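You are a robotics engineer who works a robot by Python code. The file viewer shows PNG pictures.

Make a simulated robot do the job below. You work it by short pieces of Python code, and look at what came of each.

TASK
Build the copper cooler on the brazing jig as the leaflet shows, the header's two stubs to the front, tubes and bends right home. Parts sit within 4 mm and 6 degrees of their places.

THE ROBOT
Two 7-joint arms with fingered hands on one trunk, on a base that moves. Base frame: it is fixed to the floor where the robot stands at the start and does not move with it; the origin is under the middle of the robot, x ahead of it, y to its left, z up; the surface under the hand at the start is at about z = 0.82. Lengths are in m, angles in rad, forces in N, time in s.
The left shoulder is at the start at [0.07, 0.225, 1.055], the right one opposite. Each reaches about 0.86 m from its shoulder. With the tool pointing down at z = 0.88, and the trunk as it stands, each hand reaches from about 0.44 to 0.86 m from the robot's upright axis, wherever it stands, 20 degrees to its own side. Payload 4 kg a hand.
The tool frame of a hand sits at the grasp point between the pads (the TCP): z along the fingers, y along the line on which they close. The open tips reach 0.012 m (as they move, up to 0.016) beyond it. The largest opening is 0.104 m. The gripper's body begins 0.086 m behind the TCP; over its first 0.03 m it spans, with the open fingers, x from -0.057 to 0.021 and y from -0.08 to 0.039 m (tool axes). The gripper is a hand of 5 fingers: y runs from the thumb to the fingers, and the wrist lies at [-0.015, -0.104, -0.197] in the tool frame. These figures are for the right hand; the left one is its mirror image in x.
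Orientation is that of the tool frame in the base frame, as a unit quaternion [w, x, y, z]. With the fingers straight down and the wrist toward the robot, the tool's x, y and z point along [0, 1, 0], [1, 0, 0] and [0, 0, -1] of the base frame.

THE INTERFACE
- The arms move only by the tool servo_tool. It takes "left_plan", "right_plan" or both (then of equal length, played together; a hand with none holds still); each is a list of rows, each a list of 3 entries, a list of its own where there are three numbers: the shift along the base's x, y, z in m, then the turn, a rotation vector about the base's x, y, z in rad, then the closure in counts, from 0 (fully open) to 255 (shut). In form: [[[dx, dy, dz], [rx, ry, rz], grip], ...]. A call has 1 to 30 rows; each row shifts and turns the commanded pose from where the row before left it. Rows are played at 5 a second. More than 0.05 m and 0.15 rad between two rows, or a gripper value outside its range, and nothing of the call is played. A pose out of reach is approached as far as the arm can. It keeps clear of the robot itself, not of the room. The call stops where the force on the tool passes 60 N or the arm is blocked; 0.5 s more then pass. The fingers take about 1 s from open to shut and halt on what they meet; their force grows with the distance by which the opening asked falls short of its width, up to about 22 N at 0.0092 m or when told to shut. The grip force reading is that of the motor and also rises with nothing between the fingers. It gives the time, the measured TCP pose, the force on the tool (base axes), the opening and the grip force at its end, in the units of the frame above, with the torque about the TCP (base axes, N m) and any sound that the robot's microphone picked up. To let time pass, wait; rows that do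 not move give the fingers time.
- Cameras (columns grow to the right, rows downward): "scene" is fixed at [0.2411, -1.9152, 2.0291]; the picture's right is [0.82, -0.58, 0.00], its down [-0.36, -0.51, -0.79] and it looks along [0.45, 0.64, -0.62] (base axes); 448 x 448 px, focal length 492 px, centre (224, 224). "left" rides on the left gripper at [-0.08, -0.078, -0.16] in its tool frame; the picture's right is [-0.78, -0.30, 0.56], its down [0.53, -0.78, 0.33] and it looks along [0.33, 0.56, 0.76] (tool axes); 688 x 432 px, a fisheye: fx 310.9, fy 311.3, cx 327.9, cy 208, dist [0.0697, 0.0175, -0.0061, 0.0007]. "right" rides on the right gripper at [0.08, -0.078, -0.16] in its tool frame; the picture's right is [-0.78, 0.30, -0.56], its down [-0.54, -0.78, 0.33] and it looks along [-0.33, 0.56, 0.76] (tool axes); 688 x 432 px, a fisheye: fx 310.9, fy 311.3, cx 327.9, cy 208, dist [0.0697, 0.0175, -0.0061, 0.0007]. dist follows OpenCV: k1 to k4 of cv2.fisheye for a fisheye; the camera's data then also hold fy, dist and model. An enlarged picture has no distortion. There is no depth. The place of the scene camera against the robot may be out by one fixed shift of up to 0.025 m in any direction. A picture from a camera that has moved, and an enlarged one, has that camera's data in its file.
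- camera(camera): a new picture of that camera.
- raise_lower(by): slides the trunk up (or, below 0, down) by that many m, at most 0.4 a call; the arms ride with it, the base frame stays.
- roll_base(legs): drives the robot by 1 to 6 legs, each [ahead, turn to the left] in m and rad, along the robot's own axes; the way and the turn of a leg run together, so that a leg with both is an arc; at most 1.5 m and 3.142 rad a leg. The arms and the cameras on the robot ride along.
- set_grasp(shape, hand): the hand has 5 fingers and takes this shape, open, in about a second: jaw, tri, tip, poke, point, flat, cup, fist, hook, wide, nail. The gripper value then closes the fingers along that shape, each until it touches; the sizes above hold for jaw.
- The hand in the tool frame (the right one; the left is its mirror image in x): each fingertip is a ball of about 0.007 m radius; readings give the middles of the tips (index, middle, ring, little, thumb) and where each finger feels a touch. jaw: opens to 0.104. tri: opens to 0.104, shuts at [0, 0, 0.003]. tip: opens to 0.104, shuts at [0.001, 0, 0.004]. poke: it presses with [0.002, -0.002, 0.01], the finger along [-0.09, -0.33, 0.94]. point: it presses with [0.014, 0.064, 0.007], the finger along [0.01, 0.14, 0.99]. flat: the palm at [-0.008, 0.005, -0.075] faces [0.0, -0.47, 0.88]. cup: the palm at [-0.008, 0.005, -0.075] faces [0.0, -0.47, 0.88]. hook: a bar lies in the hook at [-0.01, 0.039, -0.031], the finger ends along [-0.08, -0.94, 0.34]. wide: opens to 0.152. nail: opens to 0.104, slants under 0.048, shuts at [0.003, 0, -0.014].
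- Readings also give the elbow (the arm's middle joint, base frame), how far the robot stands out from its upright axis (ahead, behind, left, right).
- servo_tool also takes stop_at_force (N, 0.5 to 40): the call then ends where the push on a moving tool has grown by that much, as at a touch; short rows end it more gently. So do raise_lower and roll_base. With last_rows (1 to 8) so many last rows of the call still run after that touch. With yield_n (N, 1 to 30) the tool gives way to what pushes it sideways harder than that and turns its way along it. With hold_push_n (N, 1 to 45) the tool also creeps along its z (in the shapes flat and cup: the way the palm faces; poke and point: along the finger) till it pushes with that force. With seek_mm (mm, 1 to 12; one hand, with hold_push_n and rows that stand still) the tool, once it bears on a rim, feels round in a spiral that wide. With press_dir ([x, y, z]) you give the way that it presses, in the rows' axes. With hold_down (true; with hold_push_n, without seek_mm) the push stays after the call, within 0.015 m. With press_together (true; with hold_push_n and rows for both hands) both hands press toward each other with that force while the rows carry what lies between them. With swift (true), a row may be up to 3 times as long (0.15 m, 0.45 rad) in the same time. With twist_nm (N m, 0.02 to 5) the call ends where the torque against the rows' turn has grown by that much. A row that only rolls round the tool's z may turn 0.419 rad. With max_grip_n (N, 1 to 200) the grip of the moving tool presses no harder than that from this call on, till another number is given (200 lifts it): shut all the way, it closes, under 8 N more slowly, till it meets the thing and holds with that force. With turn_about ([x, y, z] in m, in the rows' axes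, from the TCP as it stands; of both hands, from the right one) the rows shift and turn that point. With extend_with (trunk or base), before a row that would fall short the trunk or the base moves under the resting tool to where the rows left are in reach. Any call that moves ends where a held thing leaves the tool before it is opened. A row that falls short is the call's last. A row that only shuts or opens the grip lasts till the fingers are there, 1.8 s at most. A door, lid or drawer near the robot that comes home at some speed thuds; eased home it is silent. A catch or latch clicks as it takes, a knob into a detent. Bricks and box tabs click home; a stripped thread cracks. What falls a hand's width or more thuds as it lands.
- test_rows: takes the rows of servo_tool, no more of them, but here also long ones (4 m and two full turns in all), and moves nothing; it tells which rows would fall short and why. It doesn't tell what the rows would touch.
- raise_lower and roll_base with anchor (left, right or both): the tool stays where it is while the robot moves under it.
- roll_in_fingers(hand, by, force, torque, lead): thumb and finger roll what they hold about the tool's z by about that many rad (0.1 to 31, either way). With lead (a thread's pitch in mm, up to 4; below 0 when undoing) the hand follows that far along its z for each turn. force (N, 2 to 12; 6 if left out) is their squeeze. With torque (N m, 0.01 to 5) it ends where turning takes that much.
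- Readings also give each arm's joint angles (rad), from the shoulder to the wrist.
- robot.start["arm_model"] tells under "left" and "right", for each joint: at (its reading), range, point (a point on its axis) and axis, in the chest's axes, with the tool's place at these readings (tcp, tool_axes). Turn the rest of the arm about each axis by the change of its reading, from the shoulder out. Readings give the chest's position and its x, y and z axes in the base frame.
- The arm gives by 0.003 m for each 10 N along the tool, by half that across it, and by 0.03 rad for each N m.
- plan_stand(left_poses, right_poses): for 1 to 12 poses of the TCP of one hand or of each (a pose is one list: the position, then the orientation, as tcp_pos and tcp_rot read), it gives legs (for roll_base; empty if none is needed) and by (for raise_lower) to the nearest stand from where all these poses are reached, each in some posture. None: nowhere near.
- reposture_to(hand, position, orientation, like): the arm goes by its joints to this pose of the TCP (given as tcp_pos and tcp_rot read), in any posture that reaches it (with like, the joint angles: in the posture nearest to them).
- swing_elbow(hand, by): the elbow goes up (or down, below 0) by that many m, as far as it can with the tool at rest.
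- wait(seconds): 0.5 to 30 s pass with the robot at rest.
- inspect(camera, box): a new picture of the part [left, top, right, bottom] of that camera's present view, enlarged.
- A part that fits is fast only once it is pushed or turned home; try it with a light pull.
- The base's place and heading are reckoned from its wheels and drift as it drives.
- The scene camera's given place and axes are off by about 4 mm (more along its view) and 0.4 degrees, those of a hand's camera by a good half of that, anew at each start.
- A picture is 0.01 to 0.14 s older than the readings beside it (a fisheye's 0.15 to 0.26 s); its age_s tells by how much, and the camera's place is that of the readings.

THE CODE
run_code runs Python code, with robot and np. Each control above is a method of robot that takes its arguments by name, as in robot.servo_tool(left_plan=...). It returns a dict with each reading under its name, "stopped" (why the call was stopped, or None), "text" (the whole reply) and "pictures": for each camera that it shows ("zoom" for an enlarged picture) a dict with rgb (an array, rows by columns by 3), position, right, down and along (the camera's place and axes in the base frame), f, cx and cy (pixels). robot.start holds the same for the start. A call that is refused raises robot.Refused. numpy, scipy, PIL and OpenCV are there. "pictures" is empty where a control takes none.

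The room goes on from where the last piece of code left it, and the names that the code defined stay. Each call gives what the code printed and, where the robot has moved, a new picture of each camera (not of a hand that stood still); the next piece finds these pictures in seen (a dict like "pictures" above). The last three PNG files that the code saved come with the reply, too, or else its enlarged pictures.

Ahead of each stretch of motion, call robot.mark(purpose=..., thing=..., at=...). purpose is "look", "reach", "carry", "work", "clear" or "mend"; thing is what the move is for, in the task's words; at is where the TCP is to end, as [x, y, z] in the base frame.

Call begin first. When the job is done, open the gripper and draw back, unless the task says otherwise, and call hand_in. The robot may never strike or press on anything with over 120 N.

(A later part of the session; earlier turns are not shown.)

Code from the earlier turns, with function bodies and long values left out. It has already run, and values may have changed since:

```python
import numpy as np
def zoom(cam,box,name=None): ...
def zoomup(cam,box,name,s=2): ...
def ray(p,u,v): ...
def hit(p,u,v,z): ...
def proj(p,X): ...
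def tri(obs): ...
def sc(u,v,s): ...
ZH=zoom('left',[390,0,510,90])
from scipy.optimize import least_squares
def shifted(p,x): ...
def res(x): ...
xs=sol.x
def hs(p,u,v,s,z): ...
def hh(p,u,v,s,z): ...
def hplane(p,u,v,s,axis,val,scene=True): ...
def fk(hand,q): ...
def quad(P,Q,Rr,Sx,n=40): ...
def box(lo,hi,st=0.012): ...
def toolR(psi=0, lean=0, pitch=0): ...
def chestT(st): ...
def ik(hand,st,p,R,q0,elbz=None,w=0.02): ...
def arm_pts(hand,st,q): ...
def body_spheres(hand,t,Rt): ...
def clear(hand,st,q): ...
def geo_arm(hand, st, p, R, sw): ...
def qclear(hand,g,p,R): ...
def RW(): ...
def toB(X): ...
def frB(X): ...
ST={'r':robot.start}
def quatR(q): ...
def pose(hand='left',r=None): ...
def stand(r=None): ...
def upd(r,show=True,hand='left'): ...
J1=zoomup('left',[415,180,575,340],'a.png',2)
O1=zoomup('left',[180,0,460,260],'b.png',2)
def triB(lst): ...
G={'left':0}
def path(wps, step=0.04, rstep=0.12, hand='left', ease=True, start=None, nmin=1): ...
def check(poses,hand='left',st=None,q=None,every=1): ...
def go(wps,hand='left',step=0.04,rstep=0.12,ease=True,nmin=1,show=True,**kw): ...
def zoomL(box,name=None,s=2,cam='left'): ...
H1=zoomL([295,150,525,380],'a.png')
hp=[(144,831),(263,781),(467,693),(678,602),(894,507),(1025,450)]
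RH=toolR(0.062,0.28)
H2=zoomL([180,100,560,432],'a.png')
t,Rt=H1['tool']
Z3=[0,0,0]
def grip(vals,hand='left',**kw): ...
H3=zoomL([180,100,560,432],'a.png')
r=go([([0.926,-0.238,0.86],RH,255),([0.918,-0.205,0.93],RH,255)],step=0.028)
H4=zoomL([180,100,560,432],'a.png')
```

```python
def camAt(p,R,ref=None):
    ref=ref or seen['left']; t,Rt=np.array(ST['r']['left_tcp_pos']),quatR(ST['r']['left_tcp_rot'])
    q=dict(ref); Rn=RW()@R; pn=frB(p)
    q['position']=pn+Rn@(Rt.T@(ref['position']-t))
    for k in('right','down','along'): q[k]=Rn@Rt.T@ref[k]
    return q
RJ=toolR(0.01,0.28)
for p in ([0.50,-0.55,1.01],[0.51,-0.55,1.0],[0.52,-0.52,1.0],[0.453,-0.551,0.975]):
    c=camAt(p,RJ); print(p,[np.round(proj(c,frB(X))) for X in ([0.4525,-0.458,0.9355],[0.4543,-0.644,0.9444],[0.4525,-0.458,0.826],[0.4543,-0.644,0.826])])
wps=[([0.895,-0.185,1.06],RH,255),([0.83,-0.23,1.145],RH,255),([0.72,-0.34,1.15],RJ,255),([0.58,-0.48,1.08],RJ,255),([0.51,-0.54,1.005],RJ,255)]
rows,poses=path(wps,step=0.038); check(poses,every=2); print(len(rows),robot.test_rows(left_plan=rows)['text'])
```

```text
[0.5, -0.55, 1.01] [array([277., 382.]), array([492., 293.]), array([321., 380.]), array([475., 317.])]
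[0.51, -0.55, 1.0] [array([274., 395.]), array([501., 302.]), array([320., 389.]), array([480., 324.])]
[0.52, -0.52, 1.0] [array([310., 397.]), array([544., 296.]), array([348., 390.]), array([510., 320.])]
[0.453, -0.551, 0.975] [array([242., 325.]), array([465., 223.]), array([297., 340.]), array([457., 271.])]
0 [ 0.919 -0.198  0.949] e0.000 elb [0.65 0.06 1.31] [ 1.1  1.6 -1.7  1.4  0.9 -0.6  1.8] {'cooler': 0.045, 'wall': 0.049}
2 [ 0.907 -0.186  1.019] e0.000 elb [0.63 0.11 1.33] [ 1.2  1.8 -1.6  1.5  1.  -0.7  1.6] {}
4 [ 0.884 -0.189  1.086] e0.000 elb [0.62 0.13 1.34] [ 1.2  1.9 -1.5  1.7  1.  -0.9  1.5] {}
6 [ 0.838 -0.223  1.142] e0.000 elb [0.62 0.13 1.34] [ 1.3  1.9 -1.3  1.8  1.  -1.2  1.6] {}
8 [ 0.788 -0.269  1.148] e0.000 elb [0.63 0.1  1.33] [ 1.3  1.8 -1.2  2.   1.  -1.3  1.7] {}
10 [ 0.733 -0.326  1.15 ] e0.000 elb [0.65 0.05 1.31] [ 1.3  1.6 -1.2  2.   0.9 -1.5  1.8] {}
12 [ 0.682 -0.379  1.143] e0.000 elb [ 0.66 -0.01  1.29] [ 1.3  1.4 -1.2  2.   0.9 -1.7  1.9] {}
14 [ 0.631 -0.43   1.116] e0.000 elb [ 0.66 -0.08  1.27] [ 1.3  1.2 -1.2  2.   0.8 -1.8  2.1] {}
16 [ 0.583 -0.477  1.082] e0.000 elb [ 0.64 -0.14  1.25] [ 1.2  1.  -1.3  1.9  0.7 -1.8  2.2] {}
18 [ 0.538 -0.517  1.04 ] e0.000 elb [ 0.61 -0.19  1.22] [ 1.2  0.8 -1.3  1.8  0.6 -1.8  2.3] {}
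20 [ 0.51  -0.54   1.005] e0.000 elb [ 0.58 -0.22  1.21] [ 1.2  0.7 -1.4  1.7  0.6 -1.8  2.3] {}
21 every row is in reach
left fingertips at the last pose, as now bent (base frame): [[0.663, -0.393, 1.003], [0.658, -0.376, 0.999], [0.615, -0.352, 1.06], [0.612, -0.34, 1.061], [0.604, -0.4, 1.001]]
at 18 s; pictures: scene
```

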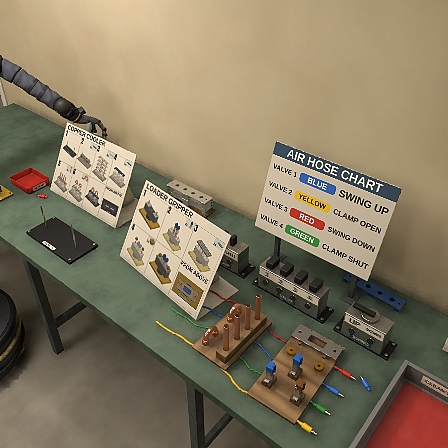

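```python
wps=[([0.897,-0.185,1.065],RH,255),([0.835,-0.225,1.152],RH,255),([0.72,-0.34,1.155],RJ,255),([0.575,-0.48,1.08],RJ,255),([0.50,-0.548,1.0],RJ,255)]
r=go(wps,step=0.038)
J2=zoomL([200,110,560,432],'a.png')
SJ=zoomup('scene',[5,160,105,260],'b.png',3)
```

```text
t 19.3 stop: stopped in row 5 (left hand): the held thing left the tool; the commanded pose is now the measured one | tcp [ 0.9106 -0.1873  1.0153] F [-0.3, -0.4, -0.2] T [0.02, -0.01, 0.02] open 0.0091 grip 0.1
   stand [ 0.096 -0.025 -1.296  1.304] elbow [0.6322 0.1096 1.3203] q [1.237, 1.803, -1.649, 1.546, 0.977, -0.735, 1.59] {'cooler': 0.078, 'wall': 0.061}
    ["left joints allow a turn about the tool's z of: [0.524, -1.92]", 'heard: thud', 'stopped in row 5 (left hand): the held thing left the tool; the commanded pose is now the measured one']
   err [410.5575 360.7188  15.3   ] mm [-0.0018 -0.0004  0.0514]
at 20 s; pictures: scene, left, a.png, b.png
```

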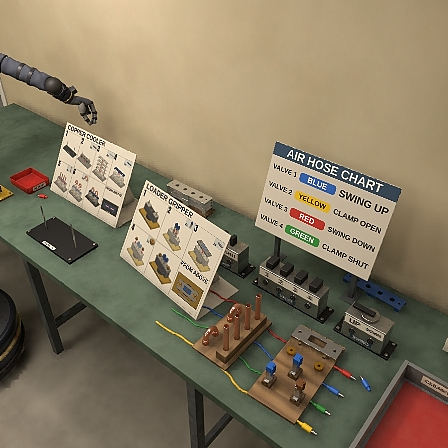

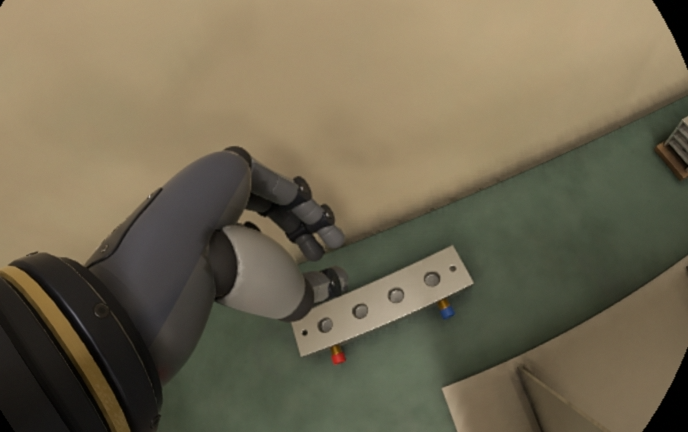

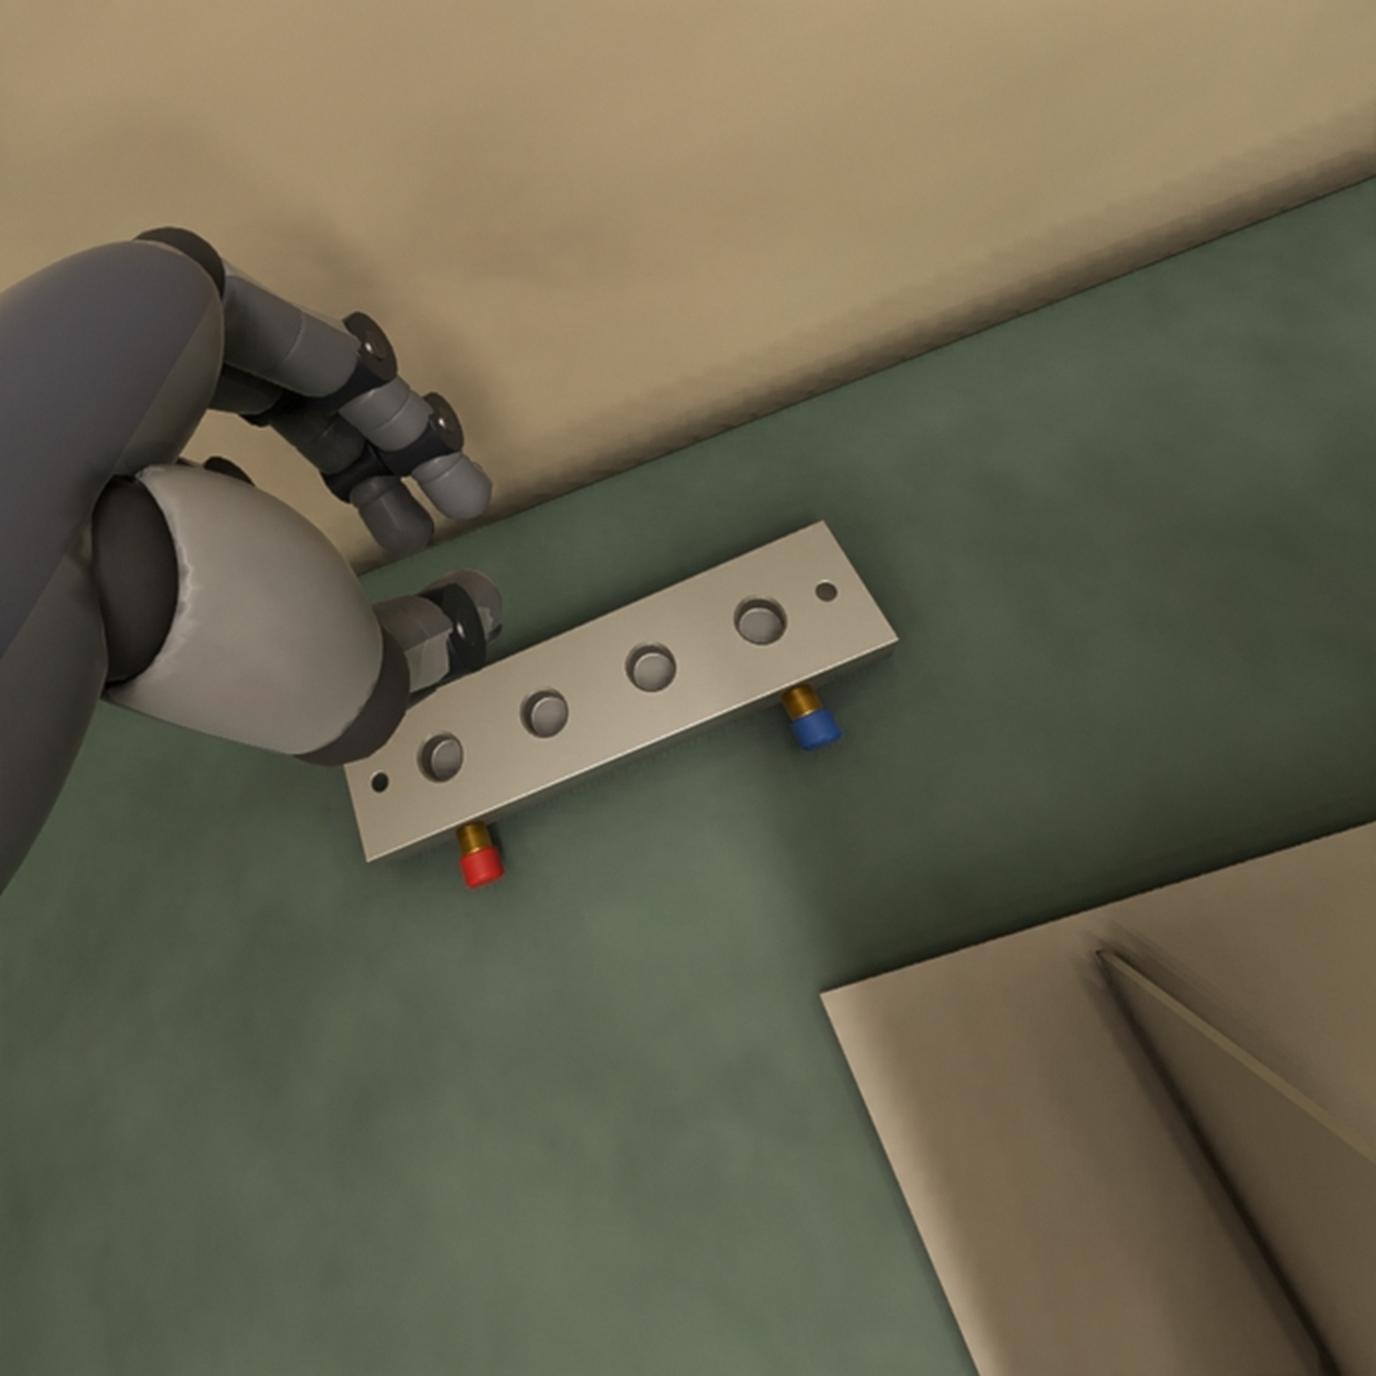

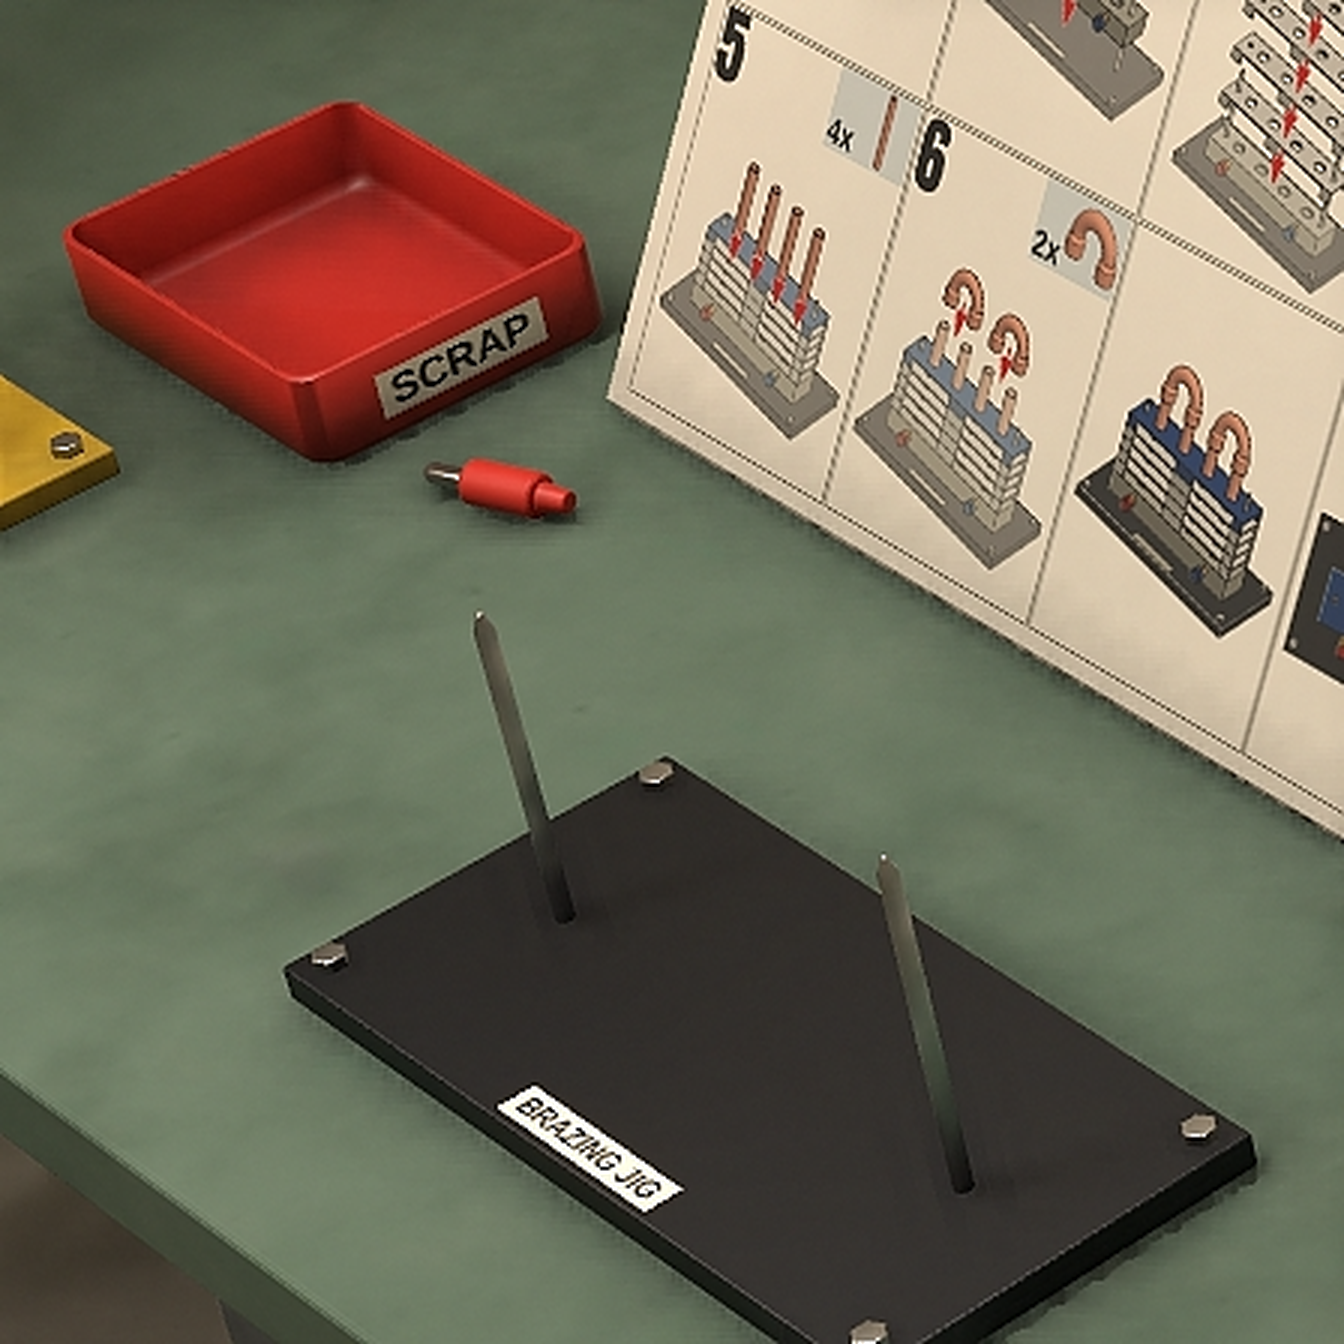

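```python
print(ST['r']['left_fingertips'])
F1=zoomL([290,205,380,295],'a.png')
tipsF1=ST['r']['left_fingertips']
t,Rt=F1['tool']; print([(proj(F1,t+Rt@np.array(tp))+0.5)*2-0.5 for tp in tipsF1],F1['f'])
H5=zoomL([290,200,490,400],'b.png')
for n,l in dict(strut=[(H1,1279,1249,2),(H2,1152,1219,2),(H4,1168,1036,2),(J2,1098,952,2)],corner=[(H1,742,1337,2),(H2,612,1274,2),(H4,807,1084,2),(J2,821,995,2)]).items(): print(n,triB(l))
```

```text
[[-0.0088, 0.0144, 0.0045], [0.0084, 0.0148, 0.0041], [0.0245, -0.0067, -0.0564], [0.0367, -0.0079, -0.0622], [0.0002, -0.0123, 0.0027]]
[array([814.2171, 551.4064]), array([502.5901, 731.7976]), array([-709.5646, 1115.475 ]), array([-1088.7391,  1287.4245]), array([ 827.2764, 1197.3306])] 2312.2
strut (array([ 0.8062, -0.3043,  0.8361]), array([0.0005, 0.0013, 0.0017, 0.0022]))
corner (array([ 0.8135, -0.2238,  0.828 ]), array([0.0007, 0.0018, 0.0017, 0.0025]))
at 20 s; pictures: a.png, b.png
```

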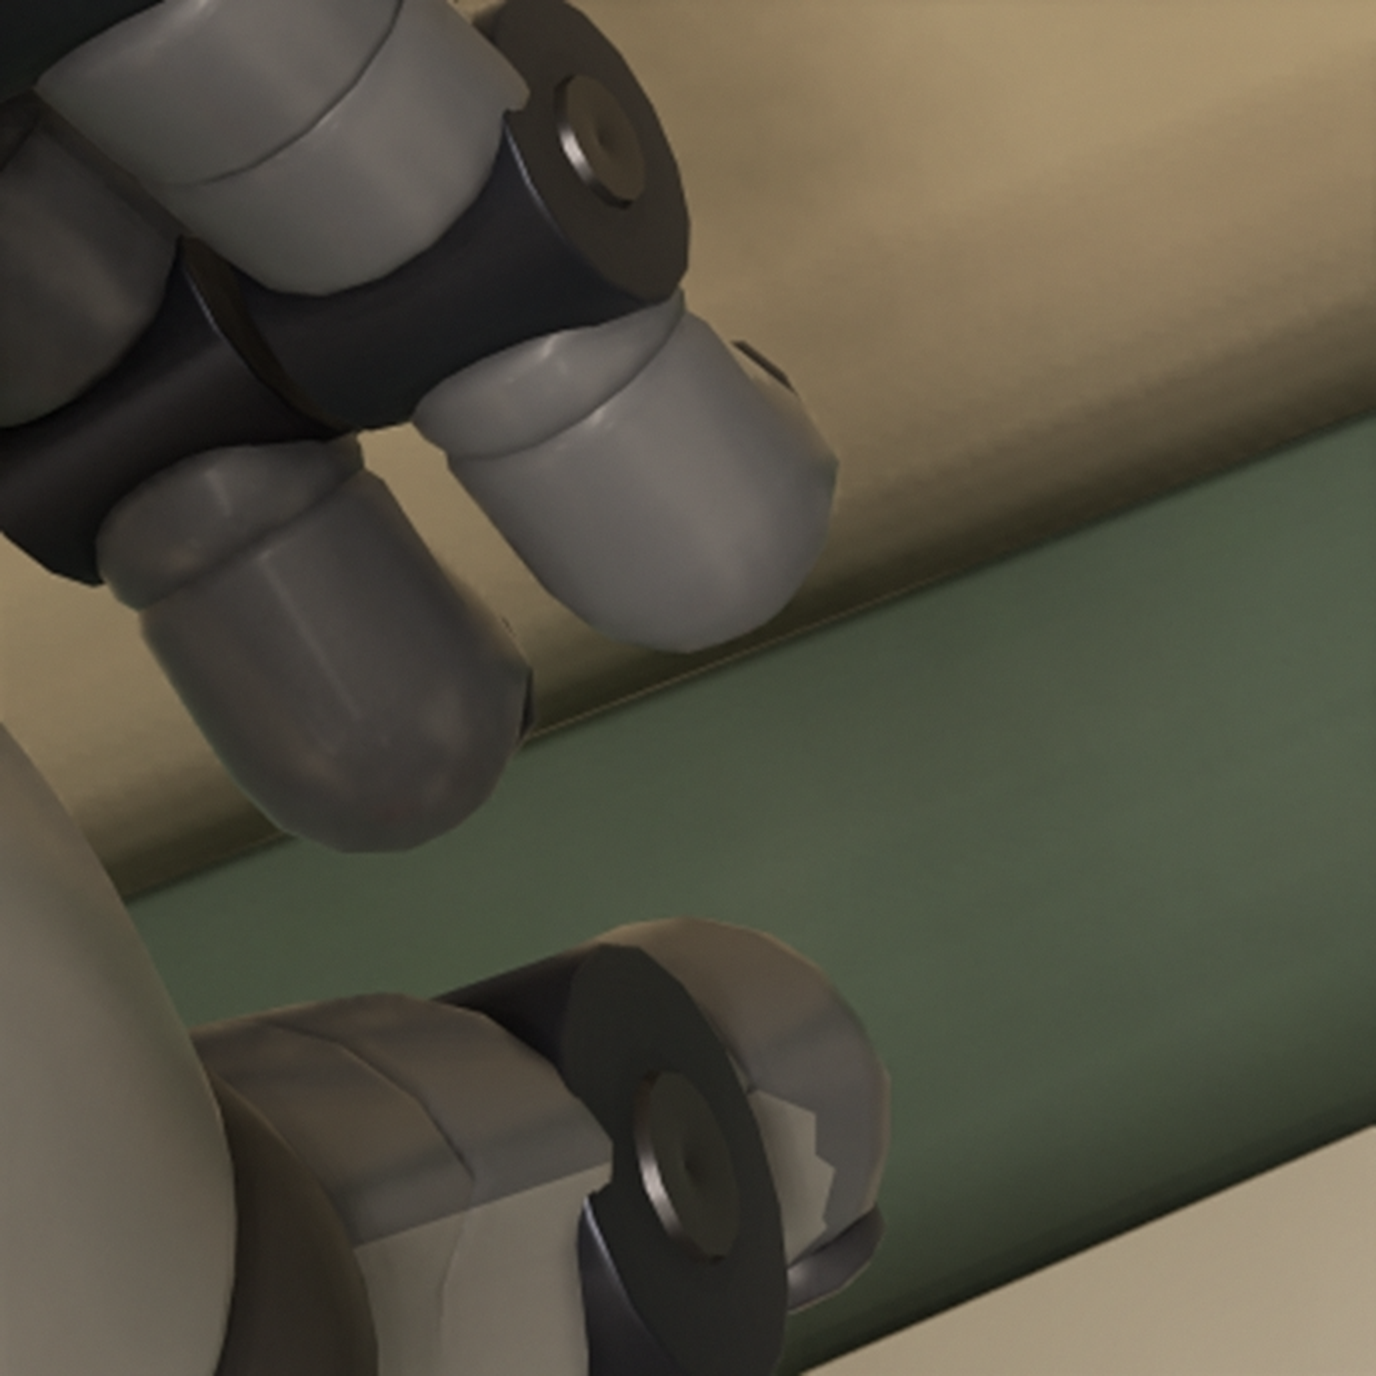

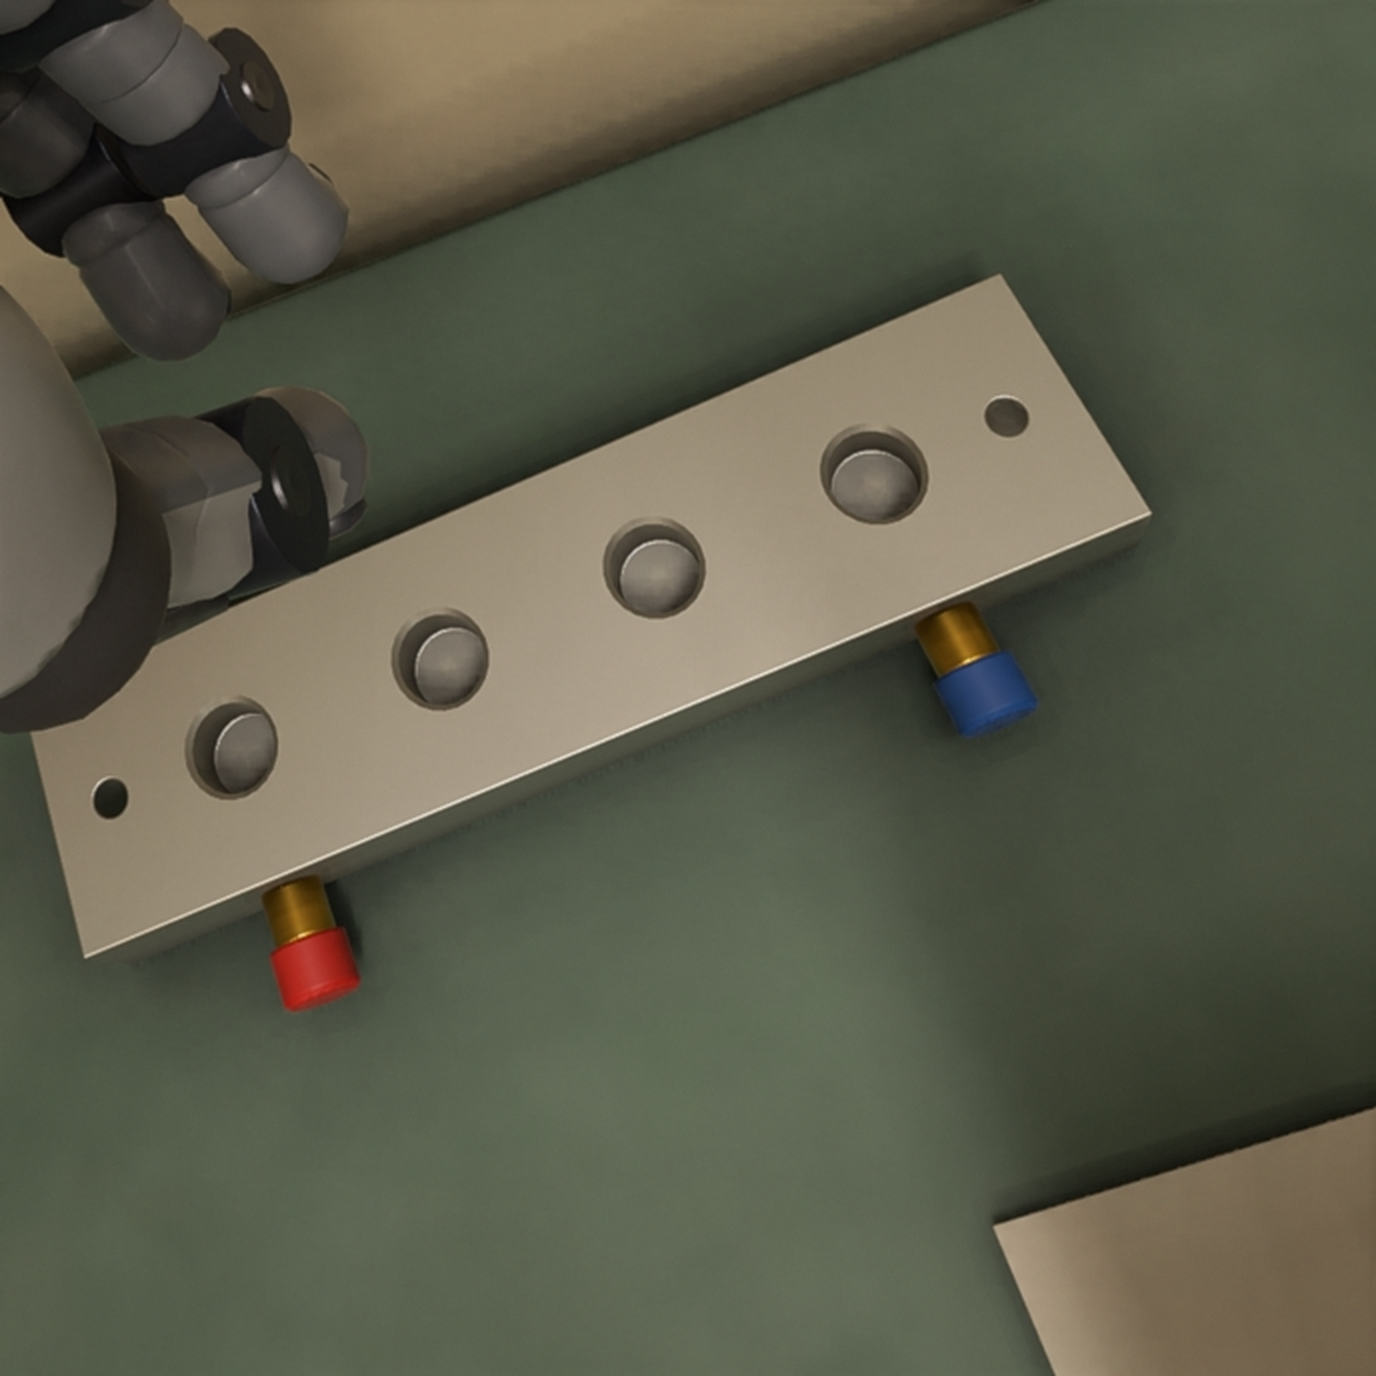

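```python
HE=np.zeros(6)
def corr(p,x=None):
    x=HE if x is None else x
    if abs(p['position'][2]-2.0291)<1e-3: return shifted(p,xs)
    Rc=np.array([p['right'],p['down'],p['along']]).T
    Rt=p['tool'][1] if p.get('tool') is not None else quatR(ST['r']['left_tcp_rot'])
    return shifted(p,np.r_[Rt@x[:3],Rt@x[3:]])
ZH['tool']=(np.array(robot.start['left_tcp_pos']),quatR(robot.start['left_tcp_rot']))
_Rt=quatR([0.001, 0.964, 0.266, 0.001]); J1['tool']=O1['tool']=(np.array([0.6235,-0.313,1.335]),_Rt)
tipobs=[(F1,tipsF1[0],(680,498)),(F1,tipsF1[1],(378,700)),(F1,tipsF1[4],(700,1110)),
 (H1,[-0.0073,0.0468,0.0041],(139,285)),(H1,[0.0088,0.0475,0.0038],(45,345)),(H1,[-0.0003,-0.0487,0.0033],(325,980)),
 (H2,[-0.0083,0.0431,0.0036],(481,429)),(H2,[0.0081,0.0441,0.0037],(429,463)),(H2,[-0.0004,-0.0455,0.0032],(574,786)),
 (O1,[-0.0085,0.0589,0.0028],(676,996))]
def pr2(p,X): return (proj(p,X)+0.5)*2-0.5
def resHE(x):
    r=[]
    for p,tp,uv in tipobs:
        t,Rt=p['tool']; q=corr(p,x); r+=list((pr2(q,t+Rt@np.array(tp))-uv)/(2*p['f'])*0.2/0.001)
    # header centred between the pads in H3
    t,Rt=H3['tool']; q=corr(H3,x)
    a=ray(q,*sc(889.5,395,2)); b=ray(q,*sc(587,536,2)); o=q['position']
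    la=-1/a[2]; lb=-1/b[2]; h=0.0708/np.linalg.norm(a*la-b*lb); B=Rt.T@(o+b*lb*h-t)
    r.append((B[1]-0.0003)/0.0007)
    return np.r_[r,x[:3]/0.003,x[3:]/0.0045]
s=least_squares(resHE,np.zeros(6)); HE=s.x; print(HE,np.round(s.fun,1))
def hc(p,u,v,z,s=2): return toB(hit(corr(p),*sc(u,v,s),z))
def triB(lst):
    X,r=tri([(corr(p),*sc(u,v,s)) for p,u,v,s in lst]); return toB(X),np.round(r,4)
def fitline(p,uv,offs,s=2,z0=0.84):
    # level row of holes at known offsets along its axis: height, centre, yaw
    X=np.array([hc(p,u,v,z0,s) for u,v in uv]); o=toB(corr(p)['position']); offs=np.array(offs)
    A=np.c_[np.ones(len(offs)),offs]; co=np.linalg.lstsq(A,X[:,:2],rcond=None)[0]; k=1/np.linalg.norm(co[1])
    c=o+(np.r_[co[0],z0]-o)*k
    return c,np.arctan2(-co[1][0],co[1][1]),np.abs(A@co-X[:,:2]).max()
OFF=[0.093,0.0667,0.02225,-0.02225,-0.0667,-0.093]
print('before',fitline(H1,hp,OFF))
print('H2',fitline(H2,[(597.5,555.5),(789.5,468),(907.5,413.5)],OFF[3:]),'H3',fitline(H3,[(587,536),(774.5,449),(889.5,395)],OFF[3:]))
print('now',fitline(H5,[(110,797),(231,747),(440,658),(654,567),(874,473),(1006,415.5)],OFF))
for n,l in dict(strut=[(H1,1279,1249,2),(H2,1152,1219,2),(H4,1168,1036,2),(J2,1098,952,2)],corner=[(H1,742,1337,2),(H2,612,1274,2),(H4,807,1084,2),(J2,821,995,2)]).items(): print(n,triB(l))
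for n,(u,v,z) in dict(pinL=(615.5,905,0.9355),pinLb=(650,938,0.826),pinR=(381.5,220,0.9444),pinRb=(444,345,0.826)).items(): print(n,hc(J1,u,v,z))
```

```text
[-0.0021 -0.0038  0.0015  0.0011 -0.0011 -0.0001] [ 1.9 -0.3  1.7 -1.2  1.4  0.7 -1.5  0.1 -0.6 -0.4 -1.   0.6 -0.5  0.5  0.4 -0.3 -0.3  0.4 -0.9  0.3 -0.3 -0.7 -1.3  0.5  0.3 -0.3 -0. ]
before (array([ 0.9227, -0.245 ,  0.8415]), np.float64(0.06292865685936418), np.float64(0.0002057015196131884))
H2 (array([ 0.9206, -0.2444,  0.8435]), np.float64(0.06719128535070605), np.float64(5.914234907566929e-05)) H3 (array([ 0.9259, -0.2438,  0.8431]), np.float64(0.07133350736269267), np.float64(5.3189234334505286e-05))
now (array([ 0.9179, -0.1905,  0.8442]), np.float64(0.06753216674714667), np.float64(0.00017835214666706012))
strut (array([ 0.8022, -0.3074,  0.835 ]), array([0.0006, 0.0011, 0.0017, 0.0021]))
corner (array([ 0.8095, -0.2268,  0.8274]), array([0.0007, 0.0016, 0.0017, 0.0024]))
pinL [ 0.4486 -0.4543  0.9355]
pinLb [ 0.4487 -0.4539  0.826 ]
pinR [ 0.4504 -0.6396  0.9444]
pinRb [ 0.4511 -0.6409  0.826 ]
at 20 s; pictures: none, as the robot has not moved
```

```python
robot.mark(purpose='mend',thing='header',at=list(frB([0.918,-0.1905,0.831])))
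RH=toolR(0.0675,0.02)
G['left']=200
wps=[([0.916,-0.188,0.92],toolR(0.0675,0.1),85),([0.918,-0.1905,0.84],RH,80)]
rows,poses=path(wps,step=0.03); check(poses)
r=go(wps,step=0.03)
if not r['stopped']:
    p,R=pose()
    r=go([([0.918,-0.1905,0.824],RH,80)],step=0.002,ease=False,stop_at_force=2.5)
    print(r['left_fingertips'],[l for l in r['text'].split('\n') if 'touch' in l])
H6=zoomL([180,100,560,432],'a.png')
```

```text
0 [ 0.912 -0.187  1.002] e0.000 elb [0.64 0.1  1.32] [ 1.2  1.8 -1.7  1.5  1.  -0.7  1.6] {'wall': 0.056}
1 [ 0.913 -0.187  0.972] e0.000 elb [0.64 0.08 1.31] [ 1.2  1.7 -1.7  1.4  0.9 -0.7  1.6] {'cooler': 0.056, 'wall': 0.054}
2 [ 0.915 -0.188  0.943] e0.000 elb [0.65 0.06 1.3 ] [ 1.2  1.6 -1.8  1.4  0.9 -0.7  1.7] {'cooler': 0.036, 'wall': 0.052}
3 [ 0.916 -0.188  0.913] e0.000 elb [0.65 0.04 1.29] [ 1.1  1.6 -1.8  1.3  0.9 -0.7  1.7] {'cooler': 0.02, 'wall': 0.05}
4 [ 0.917 -0.189  0.883] e0.000 elb [0.66 0.02 1.28] [ 1.1  1.5 -1.8  1.2  0.9 -0.7  1.7] {'cooler': 0.012, 'wall': 0.049}
5 [ 0.918 -0.19   0.853] e0.000 elb [ 0.66 -0.01  1.26] [ 1.   1.4 -1.9  1.1  0.9 -0.6  1.8] {'cooler': 0.017, 'wall': 0.049}
6 [ 0.918 -0.19   0.84 ] e0.000 elb [ 0.66 -0.02  1.25] [ 1.   1.4 -1.9  1.1  0.9 -0.6  1.8] {'cooler': 0.019, 'wall': 0.049}
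t 21.4 stop: None | tcp [ 0.9179 -0.1895  0.8408] F [0.0, 0.1, -0.3] T [-0.01, -0.01, 0.02] open 0.0722 grip 0.1
   stand [ 0.096 -0.025 -1.296  1.304] elbow [ 0.6579 -0.0081  1.2556] q [0.97, 1.367, -1.808, 1.112, 0.892, -0.627, 1.784] {'cooler': 0.017, 'wall': 0.053}
    ["left joints allow a turn about the tool's z of: [0.524, -1.047]"]
   err [-0.0527  1.046   0.8   ] mm [-0.0031 -0.0021  0.0007]
t 23.3 stop: stopped in row 7 (left hand): the force on the tool changed by as much as was asked; the commanded pose now lies on the row's line, as far along as the tool got | tcp [ 0.9182 -0.1901  0.8325] F [-0.3, 1.1, 1.5] T [0.01, 0.02, 0.05] open 0.0731 grip 0.0
   stand [ 0.096 -0.025 -1.296  1.304] elbow [ 0.6608 -0.0194  1.2508] q [1.011, 1.339, -1.885, 1.079, 0.916, -0.607, 1.791] {'cooler': 0.018, 'wall': 0.052}
    ["left joints allow a turn about the tool's z of: [0.524, -1.047]", "stopped in row 7 (left hand): the force on the tool changed by as much as was asked; the commanded pose now lies on the row's line, as far along as the tool got"]
   err [0.1796 0.3634 8.5   ] mm [0.0031 0.003  0.0007]
[[-0.0086, 0.0428, 0.0038], [0.0085, 0.0427, 0.0044], [0.025, -0.0068, -0.0549], [0.0367, -0.0079, -0.0622], [0.0, -0.0431, 0.0025]] []
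at 23 s; pictures: scene, left, a.png
```

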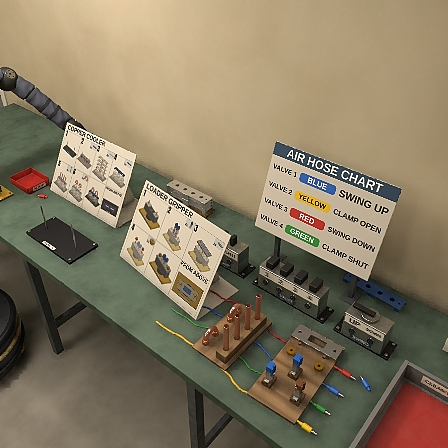

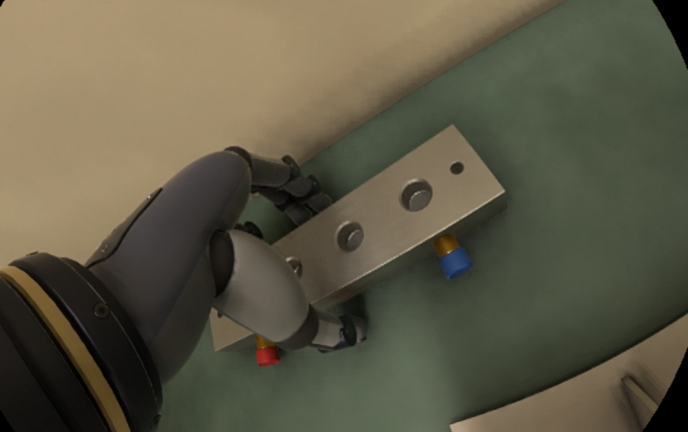

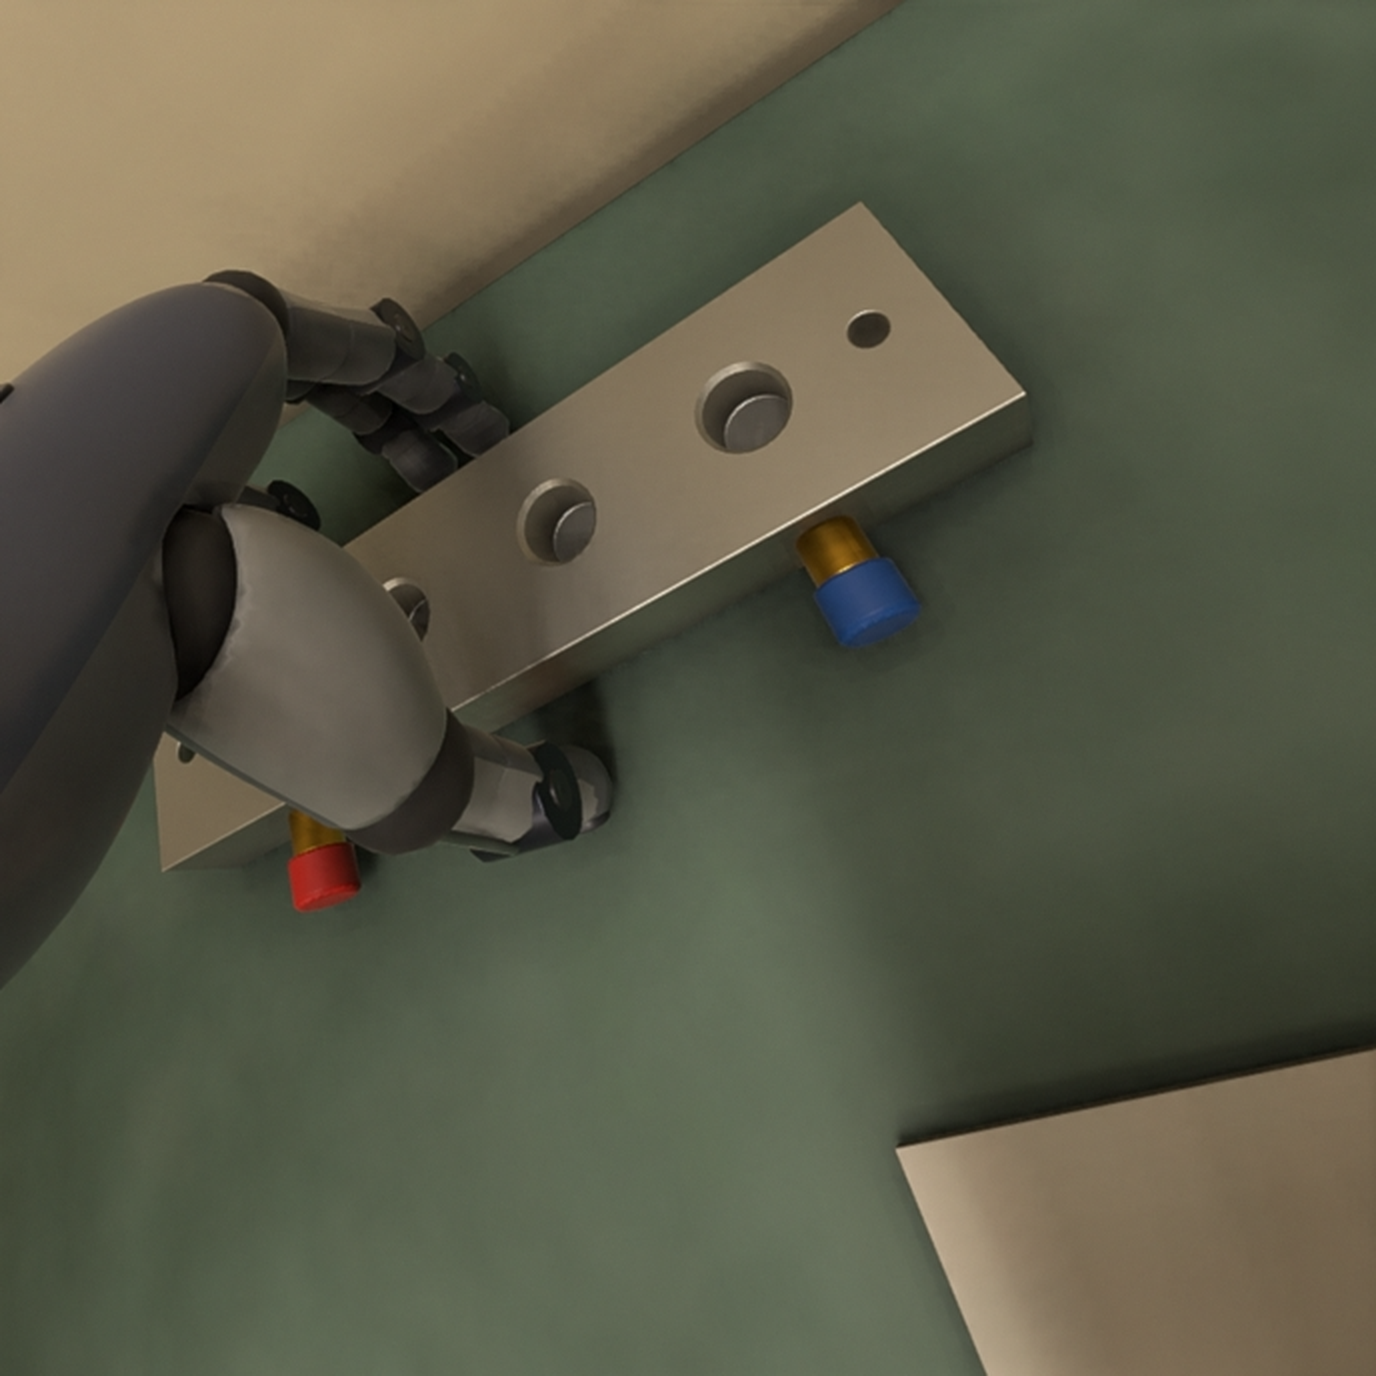

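```python
def touch(r,hand='left'): return [l for l in r['text'].split('\n') if l.startswith(hand+'_touch')]
r=grip([125,255]); print(touch(r))
H7=zoomL([180,100,560,432],'a.png')
p,R=pose()
rows=[[[0,0,d],Z3,255] for d in (0.001,0.002,0.003,0.004,0.005,0.005,0.003,0.001)]
r=upd(robot.servo_tool(left_plan=rows)); print(r['left_fingertips'],touch(r))
H8=zoomL([180,100,560,432],'b.png')
```

```text
t 24.8 stop: None | tcp [ 0.9183 -0.1904  0.8322] F [-1.4, -0.5, 0.3] T [0.01, 0.05, 0.0] open 0.0428 grip 21.8
   stand [ 0.096 -0.025 -1.296  1.304] elbow [ 0.6608 -0.0204  1.249 ] q [1.011, 1.337, -1.885, 1.075, 0.923, -0.607, 1.785] {'cooler': 0.018, 'wall': 0.052}
    ["left joints allow a turn about the tool's z of: [0.524, -1.047]"]
[[-0.0088, 0.0301, 0.0035], [0.009, 0.03, 0.0029], [0.0249, -0.0075, -0.0618], [0.035, -0.0075, -0.0662], [-0.0003, -0.0286, 0.0033]]
['left_touch: [[-0.0088, 0.026, 0.0037], [0.0091, 0.0257, 0.0025], -, -, [0.0004, -0.0245, 0.0033]]']
t 27.3 stop: None | tcp [ 0.9182 -0.1895  0.8574] F [-0.1, -0.2, -4.9] T [0.02, 0.04, 0.01] open 0.0417 grip 22.4
   stand [ 0.096 -0.025 -1.296  1.305] elbow [ 0.6615 -0.0051  1.2643] q [1.052, 1.403, -1.852, 1.161, 0.909, -0.667, 1.747] {'cooler': 0.01, 'wall': 0.054}
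    ["left joints allow a turn about the tool's z of: [0.524, -1.047]"]
[[-0.0088, 0.0301, 0.0035], [0.009, 0.03, 0.0029], [0.0258, -0.0045, -0.0651], [0.037, -0.0053, -0.0715], [-0.0003, -0.0286, 0.0033]] ['left_touch: [[-0.0091, 0.026, 0.0042], [0.0091, 0.0265, 0.0028], -, -, [-0.0009, -0.0244, 0.003]]']
at 27 s; pictures: scene, left, a.png, b.png
```

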